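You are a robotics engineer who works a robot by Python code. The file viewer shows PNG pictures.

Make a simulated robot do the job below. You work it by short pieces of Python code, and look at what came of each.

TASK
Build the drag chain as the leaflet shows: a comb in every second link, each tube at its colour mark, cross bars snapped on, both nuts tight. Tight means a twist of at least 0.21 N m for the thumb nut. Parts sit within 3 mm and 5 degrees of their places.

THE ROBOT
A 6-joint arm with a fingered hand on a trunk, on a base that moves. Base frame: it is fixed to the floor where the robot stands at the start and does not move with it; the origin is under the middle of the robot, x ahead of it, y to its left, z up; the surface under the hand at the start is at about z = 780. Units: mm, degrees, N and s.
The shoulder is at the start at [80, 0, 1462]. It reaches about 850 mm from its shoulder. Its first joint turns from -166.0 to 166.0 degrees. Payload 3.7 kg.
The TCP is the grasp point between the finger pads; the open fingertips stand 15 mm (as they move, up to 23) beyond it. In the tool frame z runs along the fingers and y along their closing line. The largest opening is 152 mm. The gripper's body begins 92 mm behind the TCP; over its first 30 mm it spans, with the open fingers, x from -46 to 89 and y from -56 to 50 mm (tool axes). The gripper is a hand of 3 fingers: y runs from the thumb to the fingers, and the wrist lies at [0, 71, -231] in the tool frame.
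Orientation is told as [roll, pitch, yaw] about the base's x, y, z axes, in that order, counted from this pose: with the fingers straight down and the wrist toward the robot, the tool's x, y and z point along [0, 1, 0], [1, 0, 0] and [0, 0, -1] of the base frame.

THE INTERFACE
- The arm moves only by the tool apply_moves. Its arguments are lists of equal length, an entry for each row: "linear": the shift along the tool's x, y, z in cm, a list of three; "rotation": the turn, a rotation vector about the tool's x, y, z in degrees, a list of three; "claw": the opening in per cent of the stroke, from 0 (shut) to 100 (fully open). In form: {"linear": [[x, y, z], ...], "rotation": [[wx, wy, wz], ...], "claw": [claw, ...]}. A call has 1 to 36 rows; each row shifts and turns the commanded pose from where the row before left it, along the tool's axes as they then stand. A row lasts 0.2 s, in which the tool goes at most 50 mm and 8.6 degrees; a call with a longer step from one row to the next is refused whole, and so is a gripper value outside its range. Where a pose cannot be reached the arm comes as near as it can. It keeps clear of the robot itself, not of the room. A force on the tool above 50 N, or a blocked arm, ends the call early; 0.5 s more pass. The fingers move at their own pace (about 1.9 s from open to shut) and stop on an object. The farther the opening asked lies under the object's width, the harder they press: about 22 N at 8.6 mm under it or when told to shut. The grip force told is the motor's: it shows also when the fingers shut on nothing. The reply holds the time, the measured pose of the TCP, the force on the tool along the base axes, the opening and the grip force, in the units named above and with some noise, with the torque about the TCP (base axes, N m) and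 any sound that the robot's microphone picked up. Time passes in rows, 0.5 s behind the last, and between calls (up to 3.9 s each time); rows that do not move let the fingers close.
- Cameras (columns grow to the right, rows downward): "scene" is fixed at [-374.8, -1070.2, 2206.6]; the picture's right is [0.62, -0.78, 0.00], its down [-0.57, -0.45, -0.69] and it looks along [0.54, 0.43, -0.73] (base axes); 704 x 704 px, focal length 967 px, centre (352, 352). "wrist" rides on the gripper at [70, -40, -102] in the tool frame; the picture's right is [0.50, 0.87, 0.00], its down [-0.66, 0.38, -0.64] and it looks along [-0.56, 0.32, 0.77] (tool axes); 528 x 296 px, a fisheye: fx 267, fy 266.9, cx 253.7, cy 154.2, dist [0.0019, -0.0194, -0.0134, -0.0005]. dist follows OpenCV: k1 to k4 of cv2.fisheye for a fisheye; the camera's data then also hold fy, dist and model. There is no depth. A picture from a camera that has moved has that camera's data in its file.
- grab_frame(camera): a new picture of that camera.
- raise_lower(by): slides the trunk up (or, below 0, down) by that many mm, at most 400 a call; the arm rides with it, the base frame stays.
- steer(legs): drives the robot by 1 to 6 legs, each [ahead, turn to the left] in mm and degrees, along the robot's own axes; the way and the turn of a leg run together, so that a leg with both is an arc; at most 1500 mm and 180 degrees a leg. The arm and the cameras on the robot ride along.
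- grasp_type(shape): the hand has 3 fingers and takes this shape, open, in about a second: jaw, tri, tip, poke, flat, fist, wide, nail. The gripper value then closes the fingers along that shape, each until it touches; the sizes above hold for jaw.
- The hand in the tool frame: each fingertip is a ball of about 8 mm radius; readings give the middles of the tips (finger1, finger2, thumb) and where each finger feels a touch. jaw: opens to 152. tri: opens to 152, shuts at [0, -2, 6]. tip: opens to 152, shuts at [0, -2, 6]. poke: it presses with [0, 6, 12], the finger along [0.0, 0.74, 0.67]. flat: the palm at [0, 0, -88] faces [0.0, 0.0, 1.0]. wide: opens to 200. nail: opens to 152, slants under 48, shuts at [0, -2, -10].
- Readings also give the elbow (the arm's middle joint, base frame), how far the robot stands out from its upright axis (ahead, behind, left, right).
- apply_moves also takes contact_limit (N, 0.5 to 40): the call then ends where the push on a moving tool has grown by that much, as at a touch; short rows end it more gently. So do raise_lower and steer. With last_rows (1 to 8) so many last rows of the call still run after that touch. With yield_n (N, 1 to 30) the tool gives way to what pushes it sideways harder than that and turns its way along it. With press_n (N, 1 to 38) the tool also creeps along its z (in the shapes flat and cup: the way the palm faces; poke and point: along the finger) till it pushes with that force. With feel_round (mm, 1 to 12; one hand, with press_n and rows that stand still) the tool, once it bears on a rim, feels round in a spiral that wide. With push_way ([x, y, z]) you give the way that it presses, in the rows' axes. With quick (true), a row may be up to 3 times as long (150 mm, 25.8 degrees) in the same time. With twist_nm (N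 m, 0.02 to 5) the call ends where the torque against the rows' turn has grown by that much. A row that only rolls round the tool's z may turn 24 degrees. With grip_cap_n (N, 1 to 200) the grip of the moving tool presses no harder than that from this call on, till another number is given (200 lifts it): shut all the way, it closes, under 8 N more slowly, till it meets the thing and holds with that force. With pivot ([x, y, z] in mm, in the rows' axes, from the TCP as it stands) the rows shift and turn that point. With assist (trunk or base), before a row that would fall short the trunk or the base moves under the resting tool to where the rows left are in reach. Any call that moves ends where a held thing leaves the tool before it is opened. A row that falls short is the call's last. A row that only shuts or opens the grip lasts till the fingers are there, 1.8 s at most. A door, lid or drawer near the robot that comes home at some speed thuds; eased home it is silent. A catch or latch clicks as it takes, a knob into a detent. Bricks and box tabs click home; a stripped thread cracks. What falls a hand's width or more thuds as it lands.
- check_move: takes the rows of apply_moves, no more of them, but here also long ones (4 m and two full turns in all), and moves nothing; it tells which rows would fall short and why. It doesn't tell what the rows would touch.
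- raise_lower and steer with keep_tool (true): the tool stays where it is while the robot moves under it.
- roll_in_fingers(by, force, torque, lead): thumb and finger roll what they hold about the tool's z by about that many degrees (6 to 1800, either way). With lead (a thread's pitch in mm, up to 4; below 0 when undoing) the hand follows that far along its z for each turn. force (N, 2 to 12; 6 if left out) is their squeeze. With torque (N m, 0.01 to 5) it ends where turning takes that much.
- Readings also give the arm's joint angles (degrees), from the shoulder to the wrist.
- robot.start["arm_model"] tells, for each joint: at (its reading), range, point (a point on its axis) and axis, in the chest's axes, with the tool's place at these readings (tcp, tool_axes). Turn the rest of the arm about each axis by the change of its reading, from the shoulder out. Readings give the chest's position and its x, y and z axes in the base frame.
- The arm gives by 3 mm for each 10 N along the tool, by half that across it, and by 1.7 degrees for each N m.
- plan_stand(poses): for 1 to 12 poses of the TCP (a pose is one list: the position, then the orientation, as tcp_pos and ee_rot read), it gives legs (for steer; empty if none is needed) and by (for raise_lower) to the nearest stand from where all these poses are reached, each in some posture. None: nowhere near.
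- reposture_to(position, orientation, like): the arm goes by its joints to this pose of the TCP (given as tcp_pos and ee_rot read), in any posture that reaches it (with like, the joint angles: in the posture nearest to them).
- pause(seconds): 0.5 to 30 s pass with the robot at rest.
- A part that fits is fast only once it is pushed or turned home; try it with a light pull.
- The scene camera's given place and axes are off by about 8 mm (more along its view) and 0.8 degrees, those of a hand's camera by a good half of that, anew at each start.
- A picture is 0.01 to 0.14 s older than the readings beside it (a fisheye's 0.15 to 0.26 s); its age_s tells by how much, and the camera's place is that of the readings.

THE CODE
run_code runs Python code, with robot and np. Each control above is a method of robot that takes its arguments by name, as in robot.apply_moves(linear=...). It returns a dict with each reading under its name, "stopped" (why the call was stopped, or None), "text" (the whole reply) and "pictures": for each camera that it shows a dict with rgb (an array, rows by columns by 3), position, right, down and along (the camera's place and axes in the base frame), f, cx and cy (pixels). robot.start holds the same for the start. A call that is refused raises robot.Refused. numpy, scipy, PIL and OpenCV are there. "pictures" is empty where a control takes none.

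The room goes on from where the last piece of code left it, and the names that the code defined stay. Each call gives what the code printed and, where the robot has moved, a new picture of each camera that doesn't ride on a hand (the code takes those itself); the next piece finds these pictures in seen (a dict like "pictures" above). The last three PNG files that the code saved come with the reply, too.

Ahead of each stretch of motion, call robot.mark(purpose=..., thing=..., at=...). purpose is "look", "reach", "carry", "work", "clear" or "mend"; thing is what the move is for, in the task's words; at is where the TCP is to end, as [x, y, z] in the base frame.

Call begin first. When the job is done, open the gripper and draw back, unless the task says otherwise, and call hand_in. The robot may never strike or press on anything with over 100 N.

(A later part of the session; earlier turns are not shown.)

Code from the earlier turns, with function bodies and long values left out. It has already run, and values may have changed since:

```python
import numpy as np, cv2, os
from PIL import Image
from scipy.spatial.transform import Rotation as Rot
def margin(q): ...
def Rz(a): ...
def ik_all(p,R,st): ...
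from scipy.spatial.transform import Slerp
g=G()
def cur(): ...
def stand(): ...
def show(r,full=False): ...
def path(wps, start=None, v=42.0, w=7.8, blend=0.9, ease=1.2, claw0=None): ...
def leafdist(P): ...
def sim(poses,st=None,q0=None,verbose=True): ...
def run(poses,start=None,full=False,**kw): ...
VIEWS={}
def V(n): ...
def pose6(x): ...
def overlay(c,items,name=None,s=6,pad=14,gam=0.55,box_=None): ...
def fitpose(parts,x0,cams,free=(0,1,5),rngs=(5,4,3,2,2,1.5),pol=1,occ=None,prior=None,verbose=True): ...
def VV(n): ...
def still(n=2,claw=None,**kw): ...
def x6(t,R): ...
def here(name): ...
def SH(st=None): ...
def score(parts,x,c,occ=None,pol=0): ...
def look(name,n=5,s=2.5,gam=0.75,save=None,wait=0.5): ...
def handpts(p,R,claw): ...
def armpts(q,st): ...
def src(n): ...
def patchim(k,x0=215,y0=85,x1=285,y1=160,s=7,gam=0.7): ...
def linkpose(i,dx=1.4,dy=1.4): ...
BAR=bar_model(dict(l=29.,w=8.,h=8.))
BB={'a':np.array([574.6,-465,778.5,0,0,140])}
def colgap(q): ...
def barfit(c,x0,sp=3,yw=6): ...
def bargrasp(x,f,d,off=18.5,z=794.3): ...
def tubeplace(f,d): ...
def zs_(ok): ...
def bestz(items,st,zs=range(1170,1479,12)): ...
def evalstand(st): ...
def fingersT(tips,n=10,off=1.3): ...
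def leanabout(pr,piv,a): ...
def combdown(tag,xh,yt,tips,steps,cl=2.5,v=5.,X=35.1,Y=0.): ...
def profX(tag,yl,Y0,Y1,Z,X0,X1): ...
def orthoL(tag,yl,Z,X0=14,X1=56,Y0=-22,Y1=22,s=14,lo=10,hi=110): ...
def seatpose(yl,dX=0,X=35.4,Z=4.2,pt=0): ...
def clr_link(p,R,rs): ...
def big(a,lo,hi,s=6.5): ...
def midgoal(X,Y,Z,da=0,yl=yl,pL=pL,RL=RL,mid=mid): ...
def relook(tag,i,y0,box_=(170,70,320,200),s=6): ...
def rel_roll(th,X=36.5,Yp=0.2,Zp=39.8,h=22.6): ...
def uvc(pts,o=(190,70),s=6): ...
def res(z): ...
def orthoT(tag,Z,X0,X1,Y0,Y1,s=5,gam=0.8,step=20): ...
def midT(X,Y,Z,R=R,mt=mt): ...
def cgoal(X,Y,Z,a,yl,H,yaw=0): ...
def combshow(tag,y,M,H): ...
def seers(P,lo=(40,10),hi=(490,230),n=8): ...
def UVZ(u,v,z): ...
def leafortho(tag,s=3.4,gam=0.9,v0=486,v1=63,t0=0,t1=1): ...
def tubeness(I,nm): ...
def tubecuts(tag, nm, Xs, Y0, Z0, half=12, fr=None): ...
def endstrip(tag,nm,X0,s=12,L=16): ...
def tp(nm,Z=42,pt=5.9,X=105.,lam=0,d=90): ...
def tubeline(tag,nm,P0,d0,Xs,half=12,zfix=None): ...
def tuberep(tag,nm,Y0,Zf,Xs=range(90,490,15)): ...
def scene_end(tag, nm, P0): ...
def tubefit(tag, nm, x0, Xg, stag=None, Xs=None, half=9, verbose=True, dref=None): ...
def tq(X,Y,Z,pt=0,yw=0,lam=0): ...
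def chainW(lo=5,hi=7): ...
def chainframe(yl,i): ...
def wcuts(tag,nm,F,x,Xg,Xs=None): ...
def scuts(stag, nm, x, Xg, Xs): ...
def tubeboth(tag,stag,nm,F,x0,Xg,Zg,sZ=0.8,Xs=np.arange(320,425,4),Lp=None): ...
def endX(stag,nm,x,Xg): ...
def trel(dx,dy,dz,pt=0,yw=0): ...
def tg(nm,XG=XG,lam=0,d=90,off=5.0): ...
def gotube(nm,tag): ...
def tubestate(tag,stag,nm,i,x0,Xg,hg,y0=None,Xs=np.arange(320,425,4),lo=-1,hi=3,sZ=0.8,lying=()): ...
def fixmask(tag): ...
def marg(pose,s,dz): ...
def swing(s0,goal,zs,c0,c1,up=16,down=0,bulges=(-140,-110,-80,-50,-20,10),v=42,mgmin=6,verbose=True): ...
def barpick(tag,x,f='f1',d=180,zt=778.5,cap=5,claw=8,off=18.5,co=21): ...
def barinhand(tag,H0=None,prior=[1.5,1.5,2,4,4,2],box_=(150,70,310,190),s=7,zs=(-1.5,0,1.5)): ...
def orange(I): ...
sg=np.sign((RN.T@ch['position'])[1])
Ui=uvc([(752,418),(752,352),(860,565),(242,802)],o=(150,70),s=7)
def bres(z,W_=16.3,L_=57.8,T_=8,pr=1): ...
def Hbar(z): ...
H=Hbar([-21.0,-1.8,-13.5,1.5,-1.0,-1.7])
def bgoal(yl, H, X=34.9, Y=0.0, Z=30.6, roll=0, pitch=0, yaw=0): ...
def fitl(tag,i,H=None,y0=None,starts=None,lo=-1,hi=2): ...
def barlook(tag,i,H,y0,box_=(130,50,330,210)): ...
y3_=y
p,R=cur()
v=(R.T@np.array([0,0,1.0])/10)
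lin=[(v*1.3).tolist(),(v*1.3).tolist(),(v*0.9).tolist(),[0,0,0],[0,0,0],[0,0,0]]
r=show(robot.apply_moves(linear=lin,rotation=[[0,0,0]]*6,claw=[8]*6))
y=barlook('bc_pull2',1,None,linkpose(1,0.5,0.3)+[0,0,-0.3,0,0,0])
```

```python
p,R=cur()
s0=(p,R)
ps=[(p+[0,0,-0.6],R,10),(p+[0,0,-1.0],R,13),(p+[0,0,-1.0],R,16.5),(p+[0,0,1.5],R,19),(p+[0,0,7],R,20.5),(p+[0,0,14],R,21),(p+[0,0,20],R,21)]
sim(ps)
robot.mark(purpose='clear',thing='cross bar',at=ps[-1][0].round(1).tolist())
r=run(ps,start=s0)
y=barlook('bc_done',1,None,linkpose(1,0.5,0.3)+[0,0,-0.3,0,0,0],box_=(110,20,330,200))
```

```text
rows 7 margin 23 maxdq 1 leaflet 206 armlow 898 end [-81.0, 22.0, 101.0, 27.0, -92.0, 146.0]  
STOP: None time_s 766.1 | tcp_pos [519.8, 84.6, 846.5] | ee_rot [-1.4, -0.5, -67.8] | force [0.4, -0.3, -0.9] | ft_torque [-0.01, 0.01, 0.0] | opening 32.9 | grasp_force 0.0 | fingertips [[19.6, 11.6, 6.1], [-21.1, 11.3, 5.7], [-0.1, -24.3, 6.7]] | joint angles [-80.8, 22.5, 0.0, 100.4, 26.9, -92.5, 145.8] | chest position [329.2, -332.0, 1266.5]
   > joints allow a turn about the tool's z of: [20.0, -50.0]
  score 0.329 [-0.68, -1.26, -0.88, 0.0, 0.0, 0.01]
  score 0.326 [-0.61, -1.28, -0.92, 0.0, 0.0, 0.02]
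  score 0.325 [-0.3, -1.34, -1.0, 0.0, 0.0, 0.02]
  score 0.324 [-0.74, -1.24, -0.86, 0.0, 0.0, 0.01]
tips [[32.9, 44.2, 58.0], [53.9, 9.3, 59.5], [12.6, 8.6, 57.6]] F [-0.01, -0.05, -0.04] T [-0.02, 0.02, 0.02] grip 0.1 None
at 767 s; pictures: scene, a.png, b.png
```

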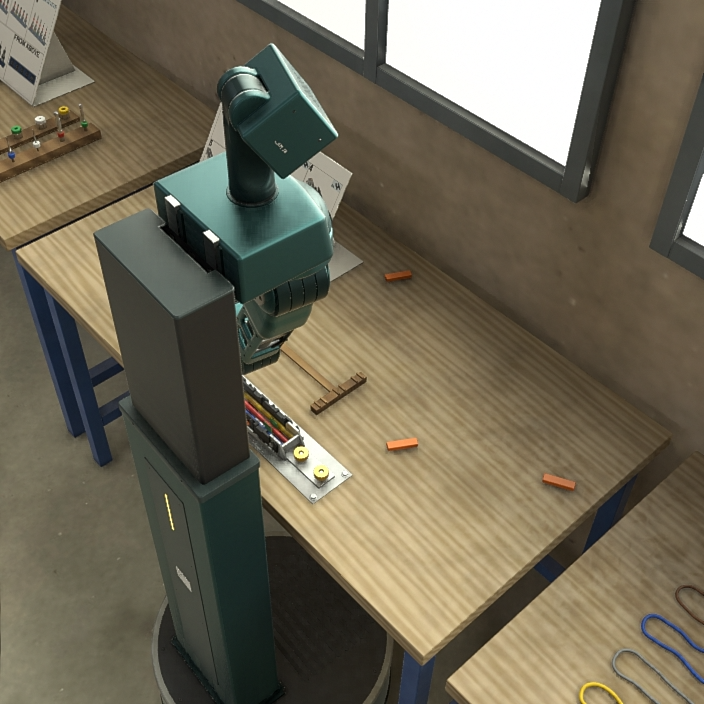

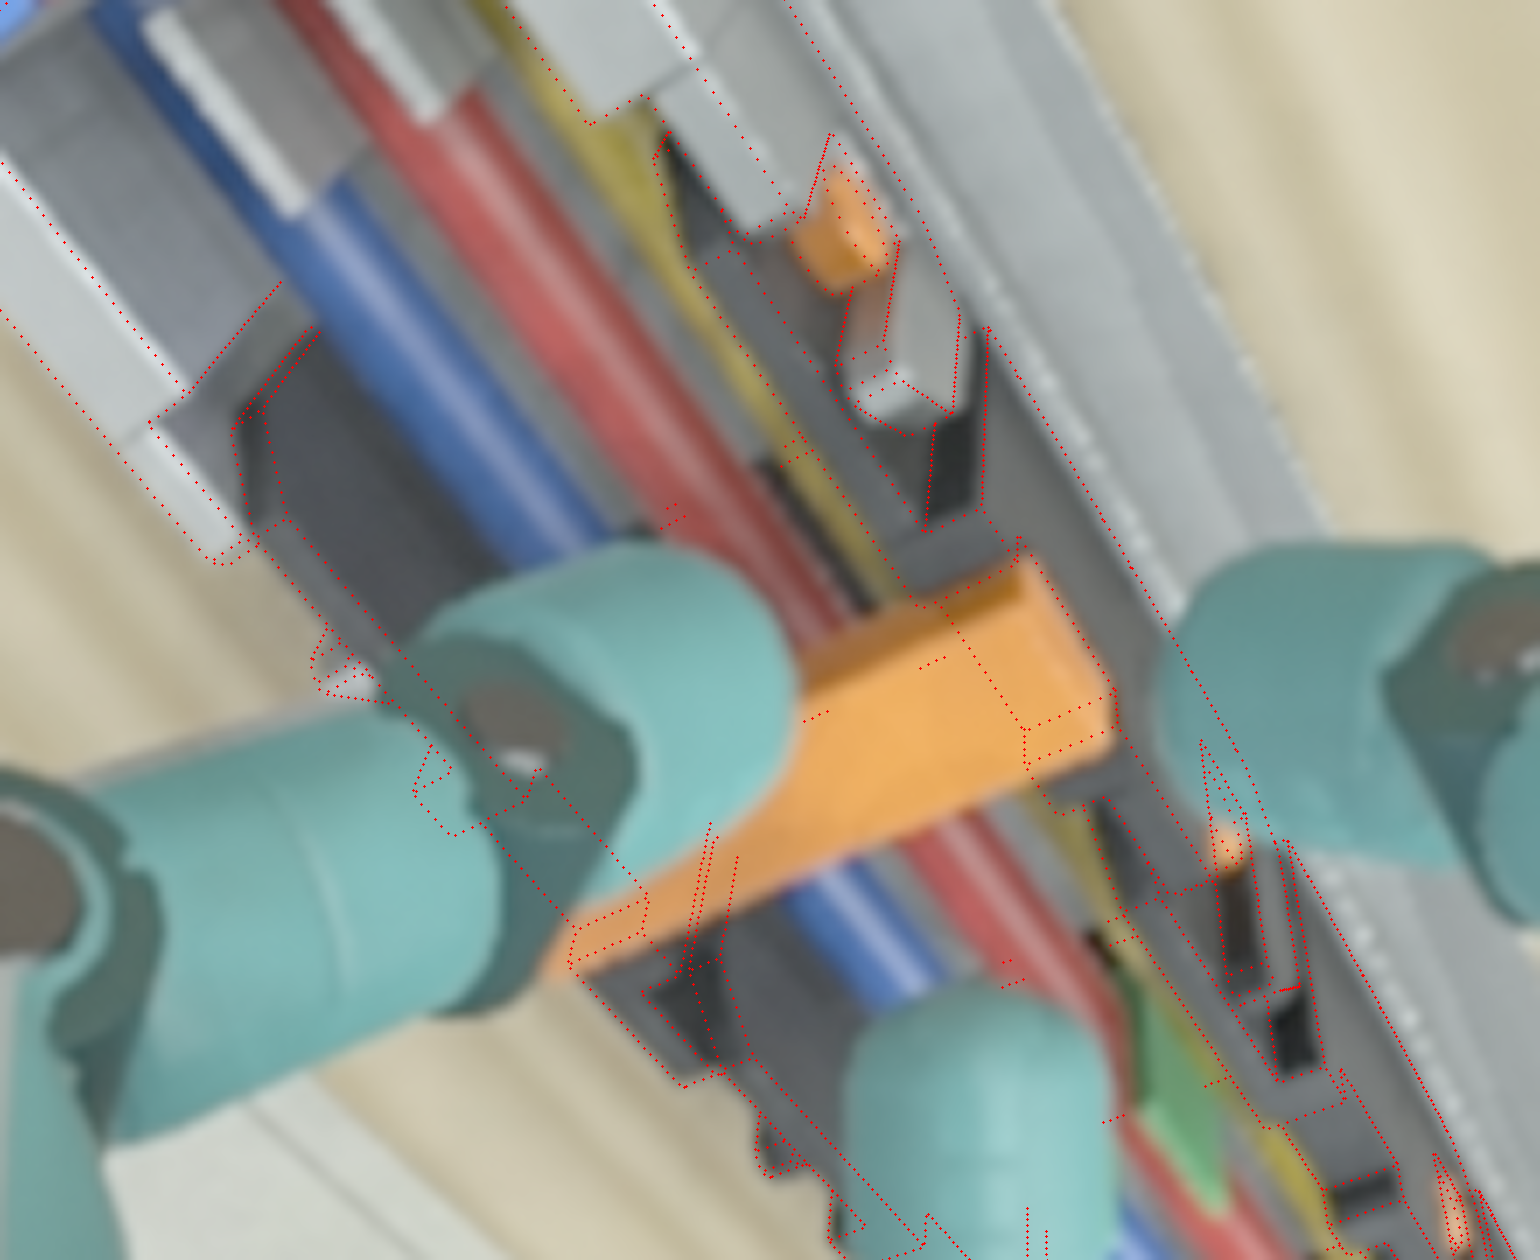

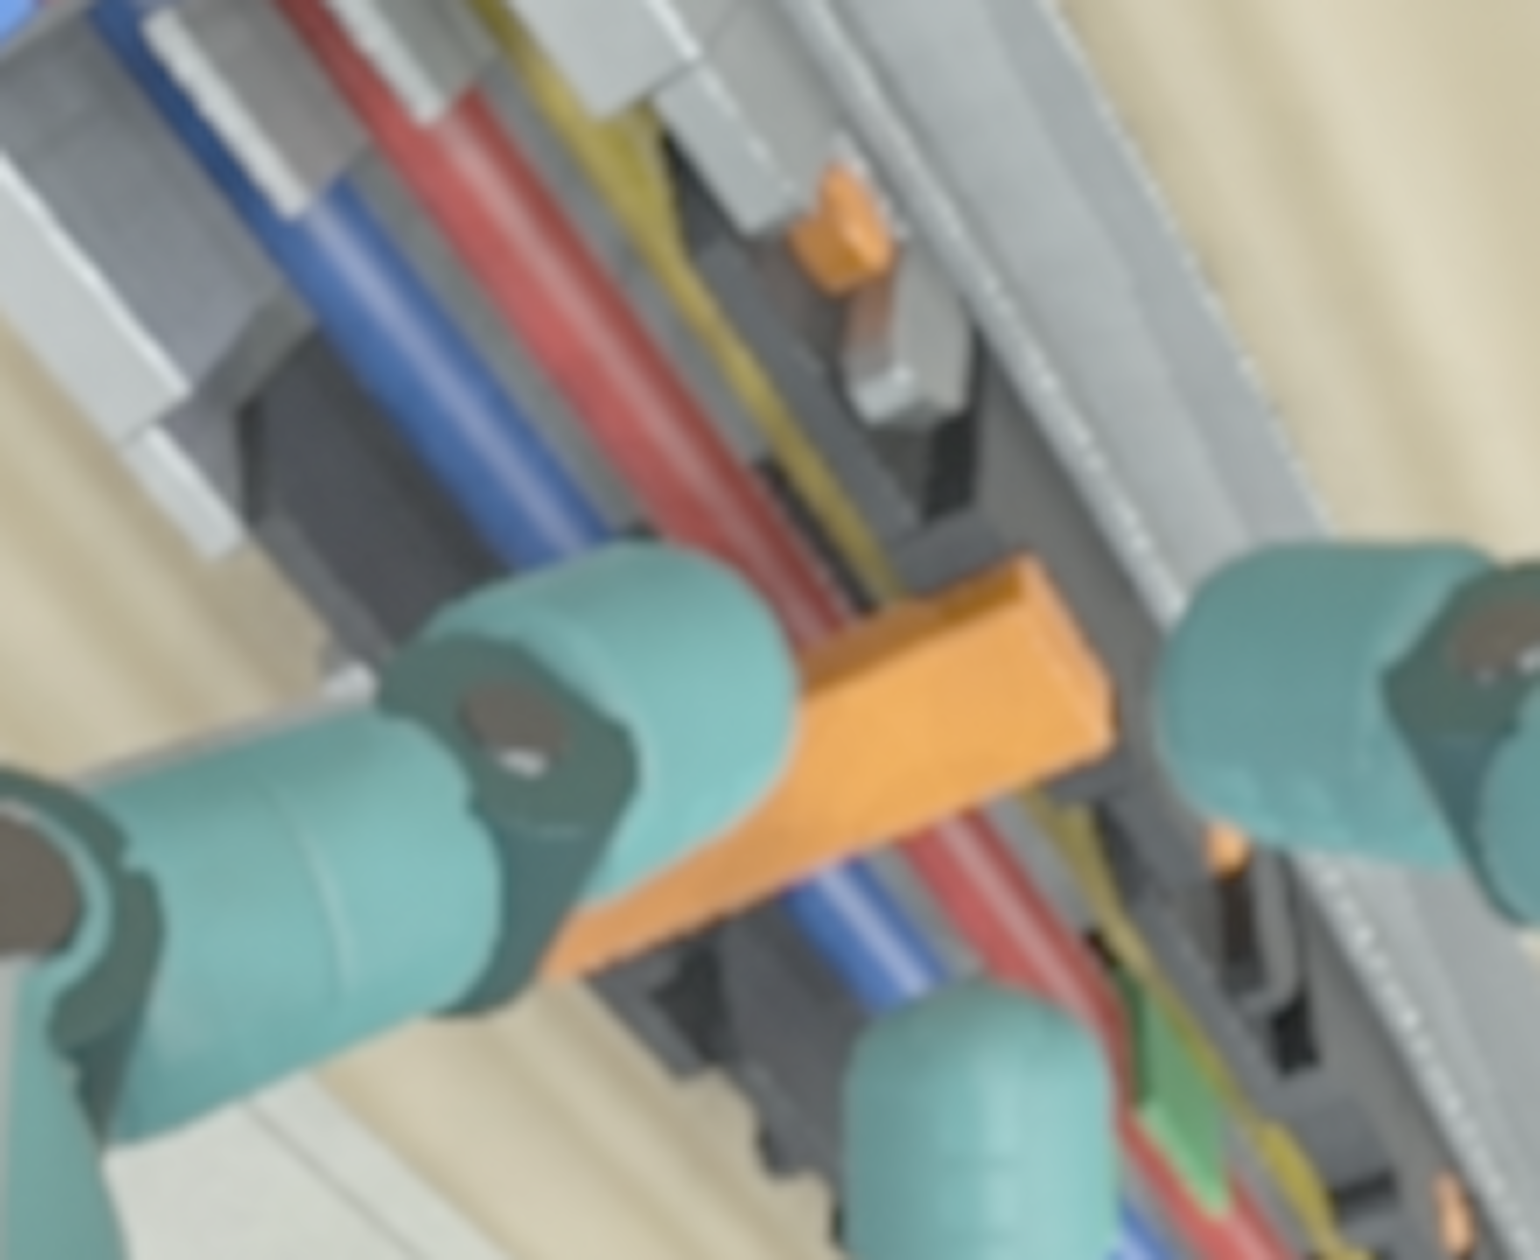

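```python
def barseat(tag,y,box_=(110,20,330,200),Y=0.):
    ty,Qy=pose6(y); tr,Qr=pose6([34.9,Y,30.6,0,0,90]); xb=x6(ty+Qy@tr,Qy@Qr)
    xf=fitpose(BAR,xb,[VV(tag)],free=(0,1,5),rngs=(4,3,2),pol=0,verbose=False)
    t,Q=pose6(xf); print('bar in link',x6(Qy.T@(t-ty),Qy.T@Q@Rz(-90)).round(2))
    overlay(VV(tag),[(BAR,pose6(xb))],'a.png',s=7,box_=box_)
    return xb,xf
print(y)
xb,xf=barseat('bc_done',y)
s0=here('bc_done'); G=bargrasp(BB['d'],'f1',180); print(BB['d'],G[0])
ps=swing(s0,(G[0]+[0,0,26],G[1]),[852,853,850,842,832],21,21,up=3)
```

```text
[505.8 123.  781.3   0.    0.  -99.4]
bar in link [35.3 -0.4 30.6  0.   0.  -0.3]
[ 944.6 -178.   778.5    0.     0.   143.5] [ 959.5 -189.   794.3]
-140 rows 15 len 521 margin 10 col 162
-110 rows 14 len 509 margin 12 col 163
-80 rows 14 len 504 margin 15 col 164
-50 rows 14 len 507 margin 18 col 165
-20 rows 14 len 516 margin 20 col 166
10 rows 15 len 535 margin 22 col 167
rows 14 margin 15 maxdq 13 leaflet -21 armlow 896 end [-21.0, 52.0, 39.0, 39.0, -81.0, 103.0]
at 767 s; pictures: a.png
```

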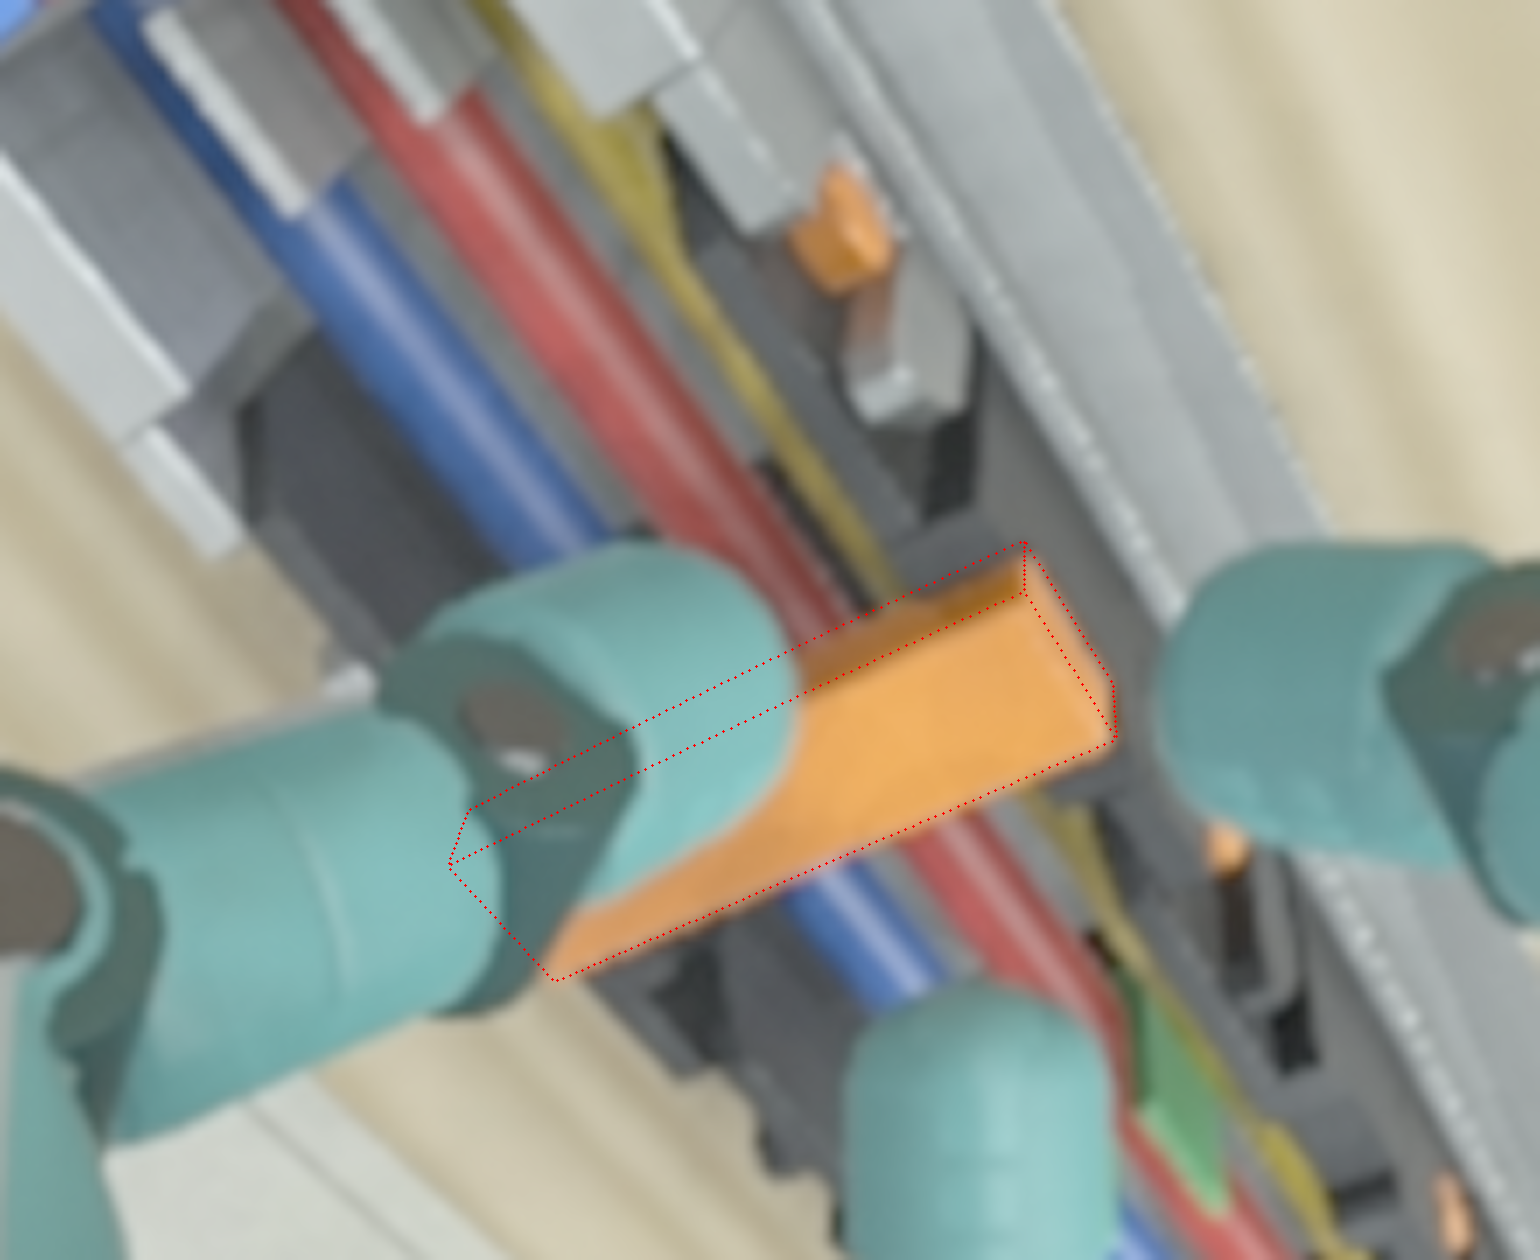

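```python
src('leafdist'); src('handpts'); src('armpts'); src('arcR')
def leafrow(ps,st=None):
    st=st or stand(); out=[]
    for p,R,c in ps:
        s=ik_all(p,R,st); A,ra=armpts(s[1],st); H,rh=handpts(p,R,c)
        out.append((round(float((leafdist(A)-ra).min())),round(float((leafdist(H)-rh).min()))))
    return out
for b in (-140,-110,-80,-170,-200):
    try:
        ps=swing(s0,(G[0]+[0,0,26],G[1]),[852,853,850,842,832],21,21,up=3,bulges=(b,))
        print(leafrow(ps)); print([p[:2].round().tolist() for p,R,c in ps])
    except Exception as e: print(b,'ERR',repr(e))
```

```text
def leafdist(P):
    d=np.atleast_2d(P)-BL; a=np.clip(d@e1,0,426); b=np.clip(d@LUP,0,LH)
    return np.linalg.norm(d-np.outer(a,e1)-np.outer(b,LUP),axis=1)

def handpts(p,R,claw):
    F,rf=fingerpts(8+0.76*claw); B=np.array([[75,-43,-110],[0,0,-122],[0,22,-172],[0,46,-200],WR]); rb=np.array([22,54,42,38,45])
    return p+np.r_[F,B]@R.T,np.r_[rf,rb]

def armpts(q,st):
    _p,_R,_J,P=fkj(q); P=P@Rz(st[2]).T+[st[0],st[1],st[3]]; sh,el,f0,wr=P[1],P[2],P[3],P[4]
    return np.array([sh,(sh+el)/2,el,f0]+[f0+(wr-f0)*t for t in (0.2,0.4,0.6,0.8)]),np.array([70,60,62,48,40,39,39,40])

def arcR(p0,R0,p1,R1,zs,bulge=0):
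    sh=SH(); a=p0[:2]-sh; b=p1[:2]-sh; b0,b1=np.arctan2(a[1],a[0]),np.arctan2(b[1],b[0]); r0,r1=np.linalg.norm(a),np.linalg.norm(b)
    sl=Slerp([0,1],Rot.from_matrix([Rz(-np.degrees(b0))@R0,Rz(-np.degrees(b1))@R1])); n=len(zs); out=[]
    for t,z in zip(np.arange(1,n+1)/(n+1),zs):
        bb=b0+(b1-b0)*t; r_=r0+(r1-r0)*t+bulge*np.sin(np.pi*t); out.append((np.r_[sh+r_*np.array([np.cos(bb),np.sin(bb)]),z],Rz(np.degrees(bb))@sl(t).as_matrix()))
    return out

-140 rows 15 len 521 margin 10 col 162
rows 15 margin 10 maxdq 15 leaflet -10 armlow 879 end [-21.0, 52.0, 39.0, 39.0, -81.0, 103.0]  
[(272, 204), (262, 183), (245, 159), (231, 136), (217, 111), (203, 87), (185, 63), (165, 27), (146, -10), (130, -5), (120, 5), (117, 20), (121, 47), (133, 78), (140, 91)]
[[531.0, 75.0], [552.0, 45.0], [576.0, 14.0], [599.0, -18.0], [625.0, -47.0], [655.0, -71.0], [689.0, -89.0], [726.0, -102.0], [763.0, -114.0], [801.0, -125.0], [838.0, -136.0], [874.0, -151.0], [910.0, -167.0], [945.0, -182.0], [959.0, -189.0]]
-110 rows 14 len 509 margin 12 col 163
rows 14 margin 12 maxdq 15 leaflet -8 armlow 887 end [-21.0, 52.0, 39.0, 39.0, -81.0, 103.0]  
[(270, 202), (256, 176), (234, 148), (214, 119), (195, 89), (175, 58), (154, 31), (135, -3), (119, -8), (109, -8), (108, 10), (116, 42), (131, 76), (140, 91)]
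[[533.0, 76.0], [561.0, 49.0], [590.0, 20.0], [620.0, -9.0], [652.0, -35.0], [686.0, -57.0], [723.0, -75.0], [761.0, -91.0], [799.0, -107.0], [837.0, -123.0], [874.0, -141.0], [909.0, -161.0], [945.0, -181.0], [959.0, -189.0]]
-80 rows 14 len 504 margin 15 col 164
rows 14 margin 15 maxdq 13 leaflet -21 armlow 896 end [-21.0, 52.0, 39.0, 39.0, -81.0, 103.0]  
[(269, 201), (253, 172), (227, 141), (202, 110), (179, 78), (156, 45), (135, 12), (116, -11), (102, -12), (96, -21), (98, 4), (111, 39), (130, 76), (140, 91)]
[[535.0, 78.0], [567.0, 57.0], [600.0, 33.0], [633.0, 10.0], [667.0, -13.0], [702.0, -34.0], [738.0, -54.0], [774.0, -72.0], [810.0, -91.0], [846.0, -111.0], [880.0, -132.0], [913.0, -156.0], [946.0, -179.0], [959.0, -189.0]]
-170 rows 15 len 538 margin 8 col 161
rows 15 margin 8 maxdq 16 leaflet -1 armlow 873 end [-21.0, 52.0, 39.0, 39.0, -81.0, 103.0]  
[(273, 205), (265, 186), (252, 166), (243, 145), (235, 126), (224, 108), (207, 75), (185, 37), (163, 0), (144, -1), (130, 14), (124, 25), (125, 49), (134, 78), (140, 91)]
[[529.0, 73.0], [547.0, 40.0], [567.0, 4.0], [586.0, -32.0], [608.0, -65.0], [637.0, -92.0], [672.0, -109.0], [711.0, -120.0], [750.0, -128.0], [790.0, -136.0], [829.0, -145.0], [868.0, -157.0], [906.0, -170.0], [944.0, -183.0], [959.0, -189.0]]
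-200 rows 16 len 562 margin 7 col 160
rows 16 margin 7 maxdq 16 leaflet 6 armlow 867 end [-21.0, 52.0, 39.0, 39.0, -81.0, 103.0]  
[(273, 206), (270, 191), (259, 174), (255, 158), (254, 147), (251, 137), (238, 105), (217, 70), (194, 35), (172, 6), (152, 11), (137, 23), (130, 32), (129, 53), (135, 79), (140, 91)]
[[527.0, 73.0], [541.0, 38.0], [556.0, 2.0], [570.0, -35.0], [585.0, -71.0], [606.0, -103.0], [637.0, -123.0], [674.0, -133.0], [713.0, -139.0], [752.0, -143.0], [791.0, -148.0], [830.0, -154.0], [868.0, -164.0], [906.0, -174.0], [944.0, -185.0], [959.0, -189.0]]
at 767 s; pictures: none, as the robot has not moved
```

```python
def swing2(s0,goal,zs,c0,c1,up=16,down=0,offs=(0,40,80,120,160,200,240),fr=(0.35,0.5,0.65),side=-1,v=42,mgmin=6,lfmin=40,verbose=True):
    st=stand(); a0=(s0[0]+[0,0,up],s0[1]); a1=(goal[0]+[0,0,down],goal[1]); sh=SH(); best=None
    d=a1[0][:2]-a0[0][:2]; nrm=np.array([-d[1],d[0]])/np.linalg.norm(d)*side
    be=lambda p:np.degrees(np.arctan2(p[1]-sh[1],p[0]-sh[0]))
    b0,b1=be(a0[0]),be(a1[0]); sl=Slerp([0,1],Rot.from_matrix([Rz(-b0)@a0[1],Rz(-b1)@a1[1]])); n=9
    zz=np.interp(np.arange(1,n+1)/(n+1),np.linspace(0,1,len(zs)+2),[a0[0][2]]+list(zs)+[a1[0][2]])
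    for o in offs:
        for f in fr:
            cp=a0[0][:2]+f*d+o*nrm; vv=[]
            for t,z in zip(np.arange(1,n+1)/(n+1),zz):
                xy=(1-t)**2*a0[0][:2]+2*t*(1-t)*cp+t*t*a1[0][:2]; vv.append((np.r_[xy,z],Rz(be(xy))@sl(t).as_matrix()))
            cs=np.linspace(c0,c1,len(vv)+2)
            ps=path([a0+(c0,)]+[w+(cc,) for w,cc in zip(vv,cs[1:-1])]+([a1+(c1,)] if down else [])+[goal+(c1,)],start=s0,blend=1.0,v=v)
            S=[ik_all(p,R,st) for p,R,c in ps]
            if not all(S): continue
            mg=min(margin(s_[1]) for s_ in S); cg=min(colgap(s_[1]) for s_ in S); L=sum(np.linalg.norm(ps[i+1][0]-ps[i][0]) for i in range(len(ps)-1)); lf=min(min(x) for x in leafrow(ps))
            ok=mg>=mgmin and cg>=70 and lf>=lfmin
            if verbose>1: print(o,f,'rows',len(ps),'len %.0f margin %.0f col %.0f leaf %.0f'%(L,mg,cg,lf))
            key=(ok,-L if ok else min(mg*6,lf))
            if best is None or key>best[0]: best=(key,ps,(o,f,round(L),round(mg),round(cg),lf))
    print('best',best[0][0],best[2]); ps=best[1]; q,bad=sim(ps); assert not bad; return ps
ps=swing2(s0,(G[0]+[0,0,26],G[1]),[852,853,850,842,832],21,21,up=3,offs=(120,160,200,240,280),verbose=2)
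print([p.round().tolist() for p,R,c in ps])
```

```text
120 0.35 rows 15 len 522 margin 11 col 161 leaf -8
120 0.5 rows 15 len 521 margin 11 col 161 leaf -5
120 0.65 rows 15 len 522 margin 12 col 162 leaf 0
160 0.35 rows 15 len 535 margin 9 col 160 leaf 7
160 0.5 rows 15 len 534 margin 10 col 161 leaf 14
160 0.65 rows 15 len 535 margin 11 col 161 leaf 20
200 0.35 rows 15 len 550 margin 8 col 159 leaf 24
200 0.5 rows 15 len 549 margin 9 col 160 leaf 33
200 0.65 rows 15 len 551 margin 9 col 161 leaf 41
240 0.35 rows 16 len 570 margin 7 col 158 leaf 39
240 0.5 rows 16 len 568 margin 8 col 159 leaf 53
240 0.65 rows 16 len 570 margin 8 col 160 leaf 60
280 0.35 rows 16 len 590 margin 6 col 157 leaf 57
280 0.5 rows 16 len 588 margin 6 col 159 leaf 72
280 0.65 rows 16 len 590 margin 7 col 160 leaf 81
best True (200, 0.65, 551, 9, 161, 41)
rows 15 margin 9 maxdq 19 leaflet 41 armlow 874 end [-21.0, 52.0, 39.0, 39.0, -81.0, 103.0]  
[[529.0, 73.0, 847.0], [549.0, 39.0, 850.0], [570.0, 4.0, 851.0], [593.0, -30.0, 852.0], [619.0, -63.0, 853.0], [646.0, -94.0, 852.0], [676.0, -122.0, 852.0], [709.0, -147.0, 850.0], [744.0, -168.0, 847.0], [782.0, -185.0, 843.0], [822.0, -195.0, 839.0], [862.0, -200.0, 833.0], [903.0, -198.0, 828.0], [943.0, -192.0, 823.0], [959.0, -189.0, 820.0]]
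at 767 s; pictures: none, as the robot has not moved
```

```python
ps=swing2(s0,(G[0]+[0,0,28],G[1]),[852,853,850,842,832],21,21,up=3,offs=(240,),fr=(0.65,))
robot.mark(purpose='reach',thing='cross bar',at=G[0].round(1).tolist())
r=run(ps,start=s0)
c=look('bd1'); xb=barfit(VV('bd1'),BB['d'],sp=2,yw=3)
xz=fitpose(BAR,xb,[VV('bd1')],free=(0,1,2,5),rngs=(3,2),pol=0,verbose=False); print(xb.round(1),xz.round(1),here('bd1')[0])
overlay(VV('bd1'),[(BAR,pose6(xb))],'a.png',s=6,box_=(120,30,330,220))
```

```text
best True (240, 0.65, 570, 8, 160, 60)
rows 16 margin 8 maxdq 19 leaflet 60 armlow 870 end [-21.0, 51.0, 40.0, 39.0, -81.0, 103.0]  
STOP: None time_s 770.2 | tcp_pos [956.7, -186.9, 823.5] | ee_rot [0.0, -0.6, -96.4] | force [0.5, 0.2, -0.6] | ft_torque [0.04, 0.01, -0.03] | opening 32.9 | grasp_force 0.1 | fingertips [[19.6, 11.6, 6.1], [-21.1, 11.3, 5.7], [-0.1, -24.3, 6.7]] | joint angles [-21.9, 51.7, 0.0, 40.1, 38.2, -81.2, 103.8] | chest position [329.2, -332.0, 1266.5]
   > joints allow a turn about the tool's z of: [60.0, -10.0]
  0.12 [ 944.8 -179.7  129.9]
[ 944.8 -179.7  778.5    0.     0.   129.9] [ 948.7 -177.8  786.9    0.     0.   130.3] [ 958.  -187.6  824.6]
at 771 s; pictures: scene, a.png
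```

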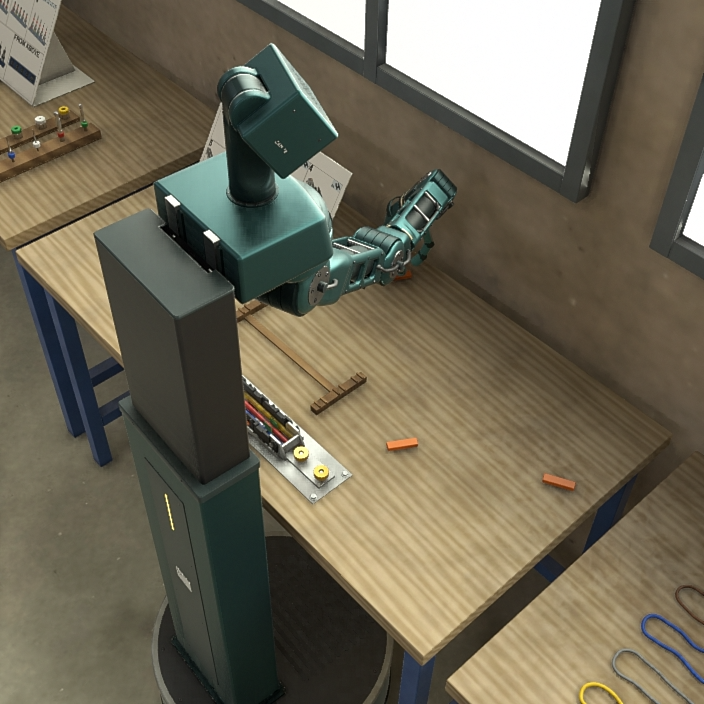

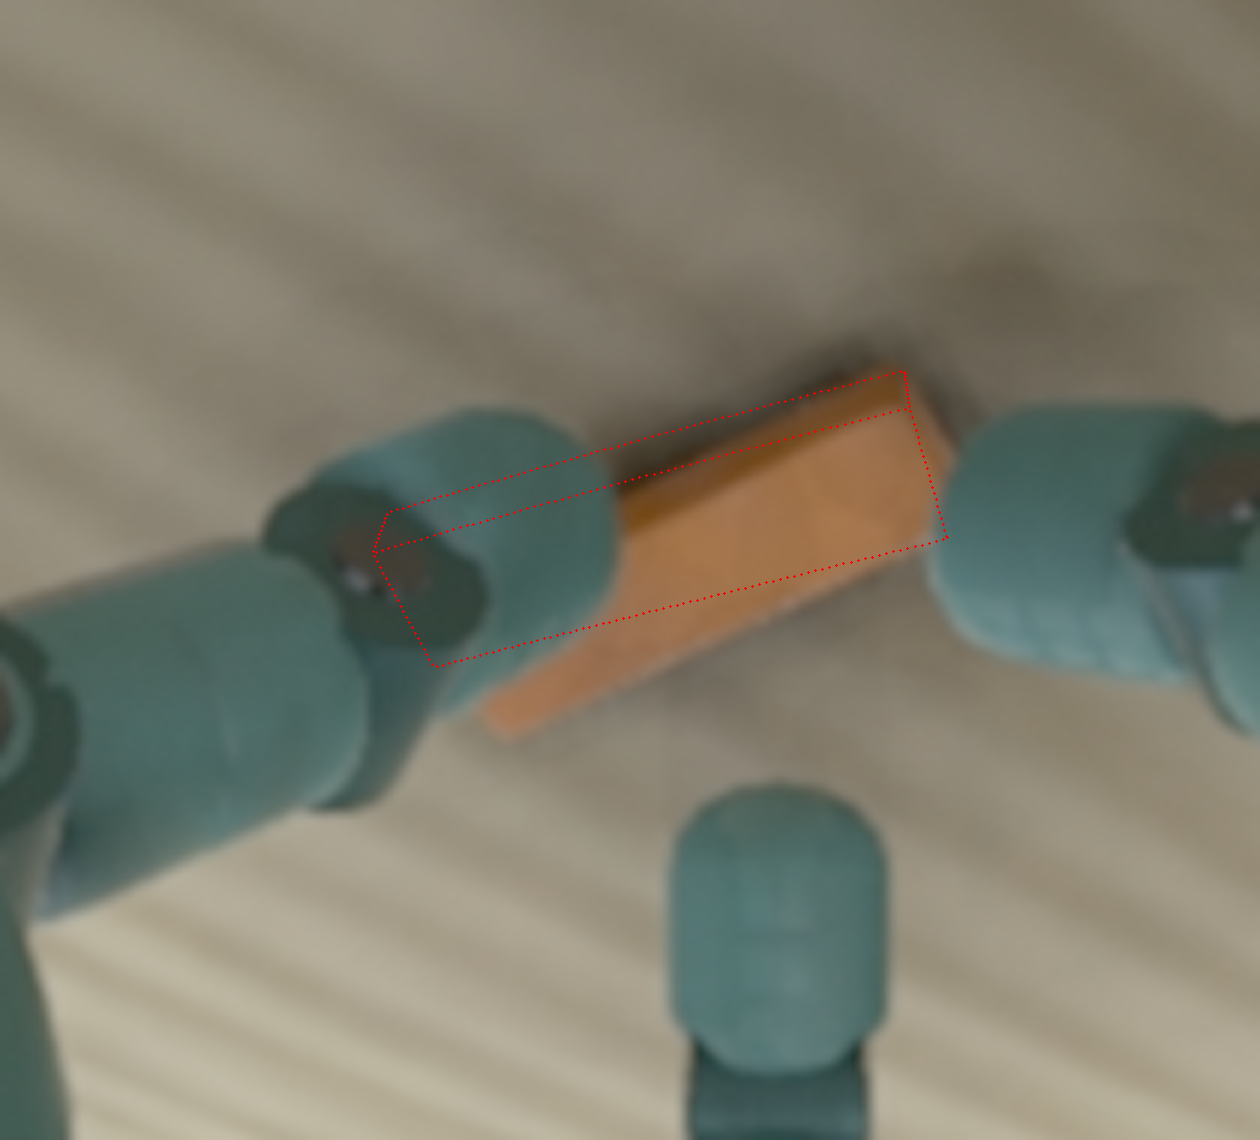

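```python
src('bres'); 
def orange(tag):
    im=VIEWS[tag]['rgb'].astype(float) if 'rgb' in VIEWS[tag] else None
    return im
print(VIEWS['bd1'].keys())
def barfit2(tag,x0,sp=8,yw=8,z=None):
    c=VV(tag); res=[]
    x0=np.array(x0,float)
    if z is not None: x0[2]=z
    for dx in np.linspace(-sp,sp,5):
        for dy in np.linspace(-sp,sp,5):
            for dw in (-yw,0,yw):
                y=fitpose(BAR,x0+[dx,dy,0,0,0,dw],[c],free=(0,1,5),rngs=(4,3,2),pol=0,verbose=False); res.append((score(BAR,y,c,None,0),y))
    res.sort(key=lambda a:-a[0])
    for s_,y in res[:4]: print('  %.2f'%s_,y[[0,1,2,5]].round(1))
    return res[0][1]
xb=barfit2('bd1',BB['d'])
xz=fitpose(BAR,xb,[VV('bd1')],free=(0,1,2,5),rngs=(3,2),pol=0,verbose=False); print(xb.round(1),xz.round(1),here('bd1')[0])
overlay(VV('bd1'),[(BAR,pose6(xb))],'a.png',s=6,box_=(120,30,330,220))
```

```text
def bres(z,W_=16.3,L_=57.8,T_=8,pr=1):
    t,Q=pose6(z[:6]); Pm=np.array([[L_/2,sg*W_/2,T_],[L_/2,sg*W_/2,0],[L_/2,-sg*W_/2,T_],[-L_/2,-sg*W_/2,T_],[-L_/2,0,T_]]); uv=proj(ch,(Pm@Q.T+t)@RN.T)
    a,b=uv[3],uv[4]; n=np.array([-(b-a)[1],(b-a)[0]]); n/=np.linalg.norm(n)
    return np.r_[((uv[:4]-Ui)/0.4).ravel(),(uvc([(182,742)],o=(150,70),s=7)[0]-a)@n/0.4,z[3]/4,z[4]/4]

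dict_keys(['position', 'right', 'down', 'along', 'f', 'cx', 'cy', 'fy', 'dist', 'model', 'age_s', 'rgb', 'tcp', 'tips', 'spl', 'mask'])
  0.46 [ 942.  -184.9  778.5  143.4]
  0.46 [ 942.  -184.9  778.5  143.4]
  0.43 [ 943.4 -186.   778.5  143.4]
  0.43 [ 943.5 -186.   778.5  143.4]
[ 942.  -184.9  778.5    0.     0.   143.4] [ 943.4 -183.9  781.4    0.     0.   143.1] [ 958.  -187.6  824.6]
at 771 s; pictures: a.png
```

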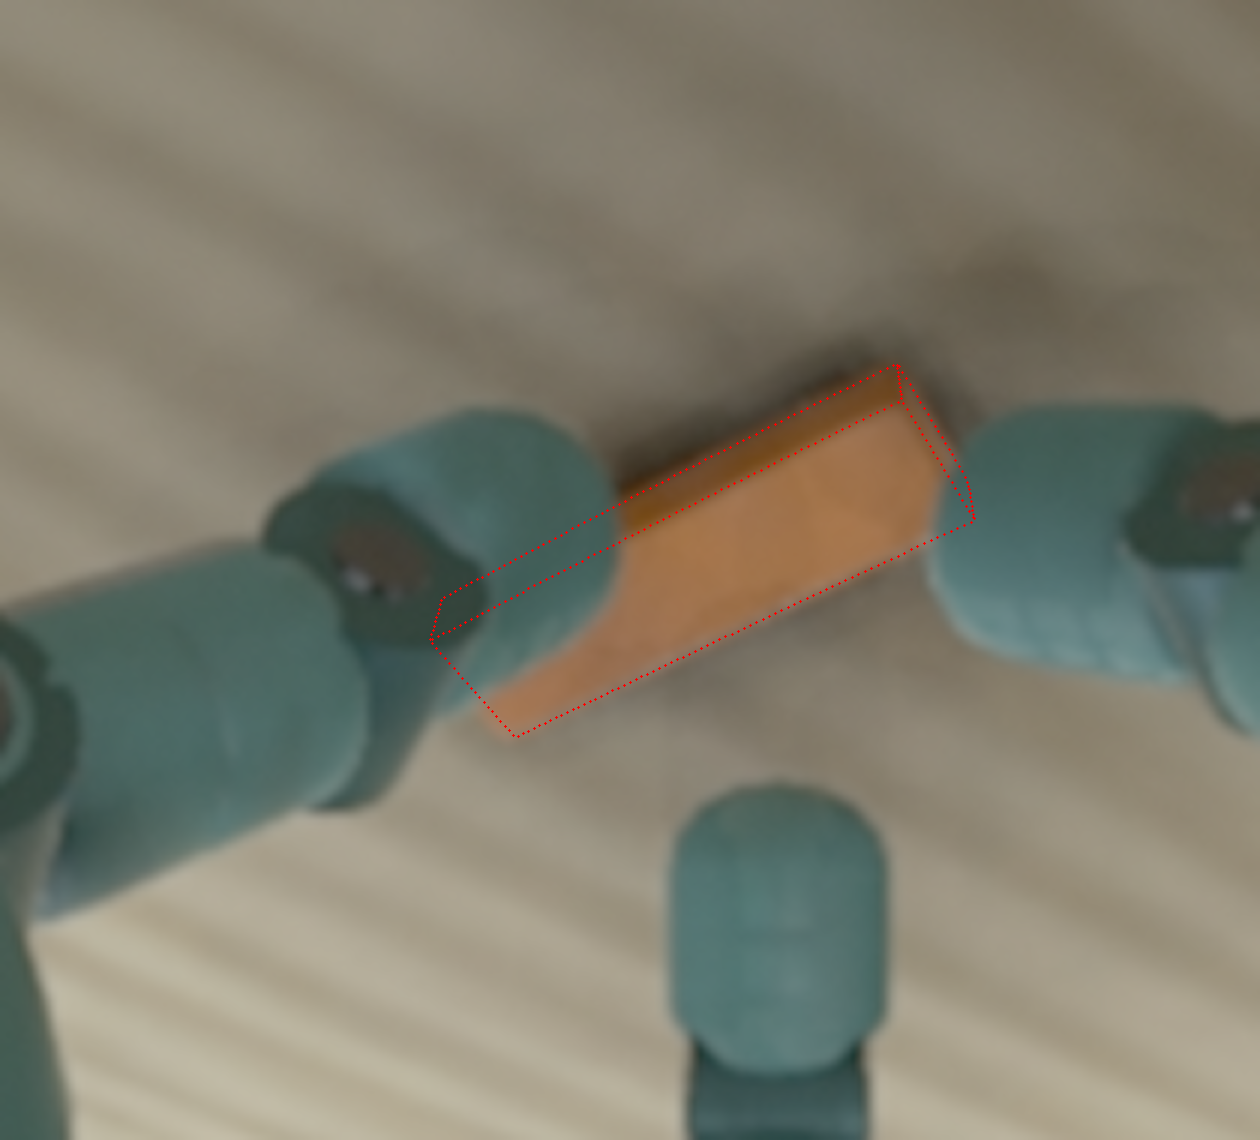

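```python
xb=(xb+xz)/2; xb[2]=778.5
r=barpick('bd1',xb,zt=779.5); g.claw=8
c=look('bd2',wait=0.6); print(g.last['grasp_force'],g.last.get('touch'),g.last['fingertips'],g.last.get('mean force'))
a=patchim('bd2',150,70,310,190,4,0.7); b=patchim('y2',150,70,310,190,4,0.7)
Image.fromarray(np.concatenate([a,b],1)).save('a.png')
```

```text
rows 10 margin 30 maxdq 2 leaflet 89 armlow 987 end [-21.0, 52.0, 32.0, 40.0, -76.0, 98.0]  
STOP: None time_s 774.3 | tcp_pos [959.1, -196.7, 798.1] | ee_rot [-0.2, -0.1, -96.4] | force [-0.1, -0.1, 0.4] | ft_torque [-0.03, -0.01, 0.01] | opening 15.2 | grasp_force 3.2 | fingertips [[14.1, 9.1, 6.5], [-15.4, 9.1, 7.1], [-0.3, -16.9, 7.3]] | joint angles [-20.8, 53.6, 0.0, 29.8, 39.9, -75.4, 97.6] | chest position [329.1, -332.1, 1266.5]
   > touch: [[12.1, 5.6, 11.9], [-11.4, 3.0, 7.2], [-2.4, -13.2, 9.1]]
   > joints allow a turn about the tool's z of: [60.0, 0.0]
   > a touch in row 10; it went on from row 11
3.6 [[9.6, 5.2, 4.7], [-10.8, 2.9, 6.0], [-3.4, -11.5, 6.3]] [[14.7, 9.0, 5.1], [-13.7, 8.3, 5.7], [-0.2, -18.1, 6.7]] [0.08, -0.06, -0.07]
at 775 s; pictures: scene, a.png
```

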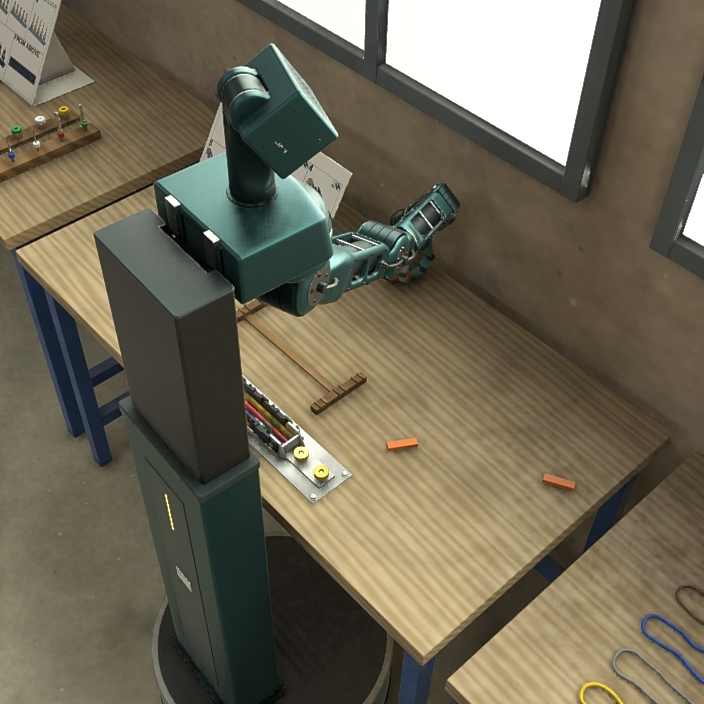

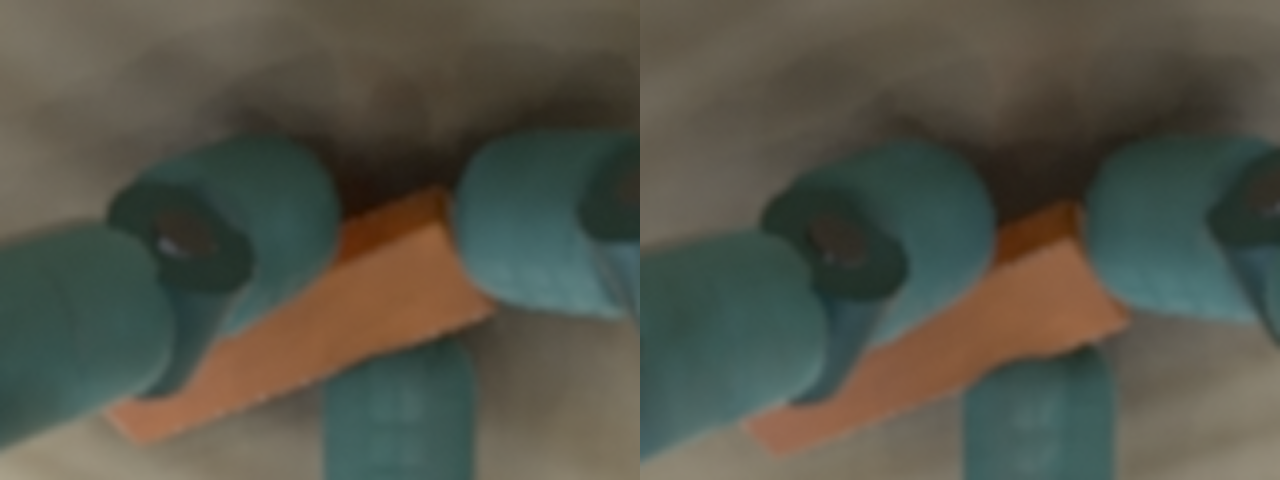

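```python
for t in ('y2','y3','bd2'): print(t,np.round(VIEWS[t]['tips'],1).tolist(),here(t)[0])
Image.fromarray(patchim('bd2',150,70,310,190,7,0.6)).save('a.png')
Image.fromarray(patchim('y3',150,70,310,190,7,0.6)).save('b.png')
print(Ui, sg); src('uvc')
```

```text
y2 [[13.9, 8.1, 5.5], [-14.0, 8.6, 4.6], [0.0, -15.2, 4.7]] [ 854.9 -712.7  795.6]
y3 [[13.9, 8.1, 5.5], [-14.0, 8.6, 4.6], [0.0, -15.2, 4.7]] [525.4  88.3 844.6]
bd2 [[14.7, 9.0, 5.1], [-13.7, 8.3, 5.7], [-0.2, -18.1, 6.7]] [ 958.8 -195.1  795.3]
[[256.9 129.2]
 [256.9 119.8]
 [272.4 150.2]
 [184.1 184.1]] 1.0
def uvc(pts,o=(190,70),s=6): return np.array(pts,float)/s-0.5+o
at 775 s; pictures: a.png, b.png
```

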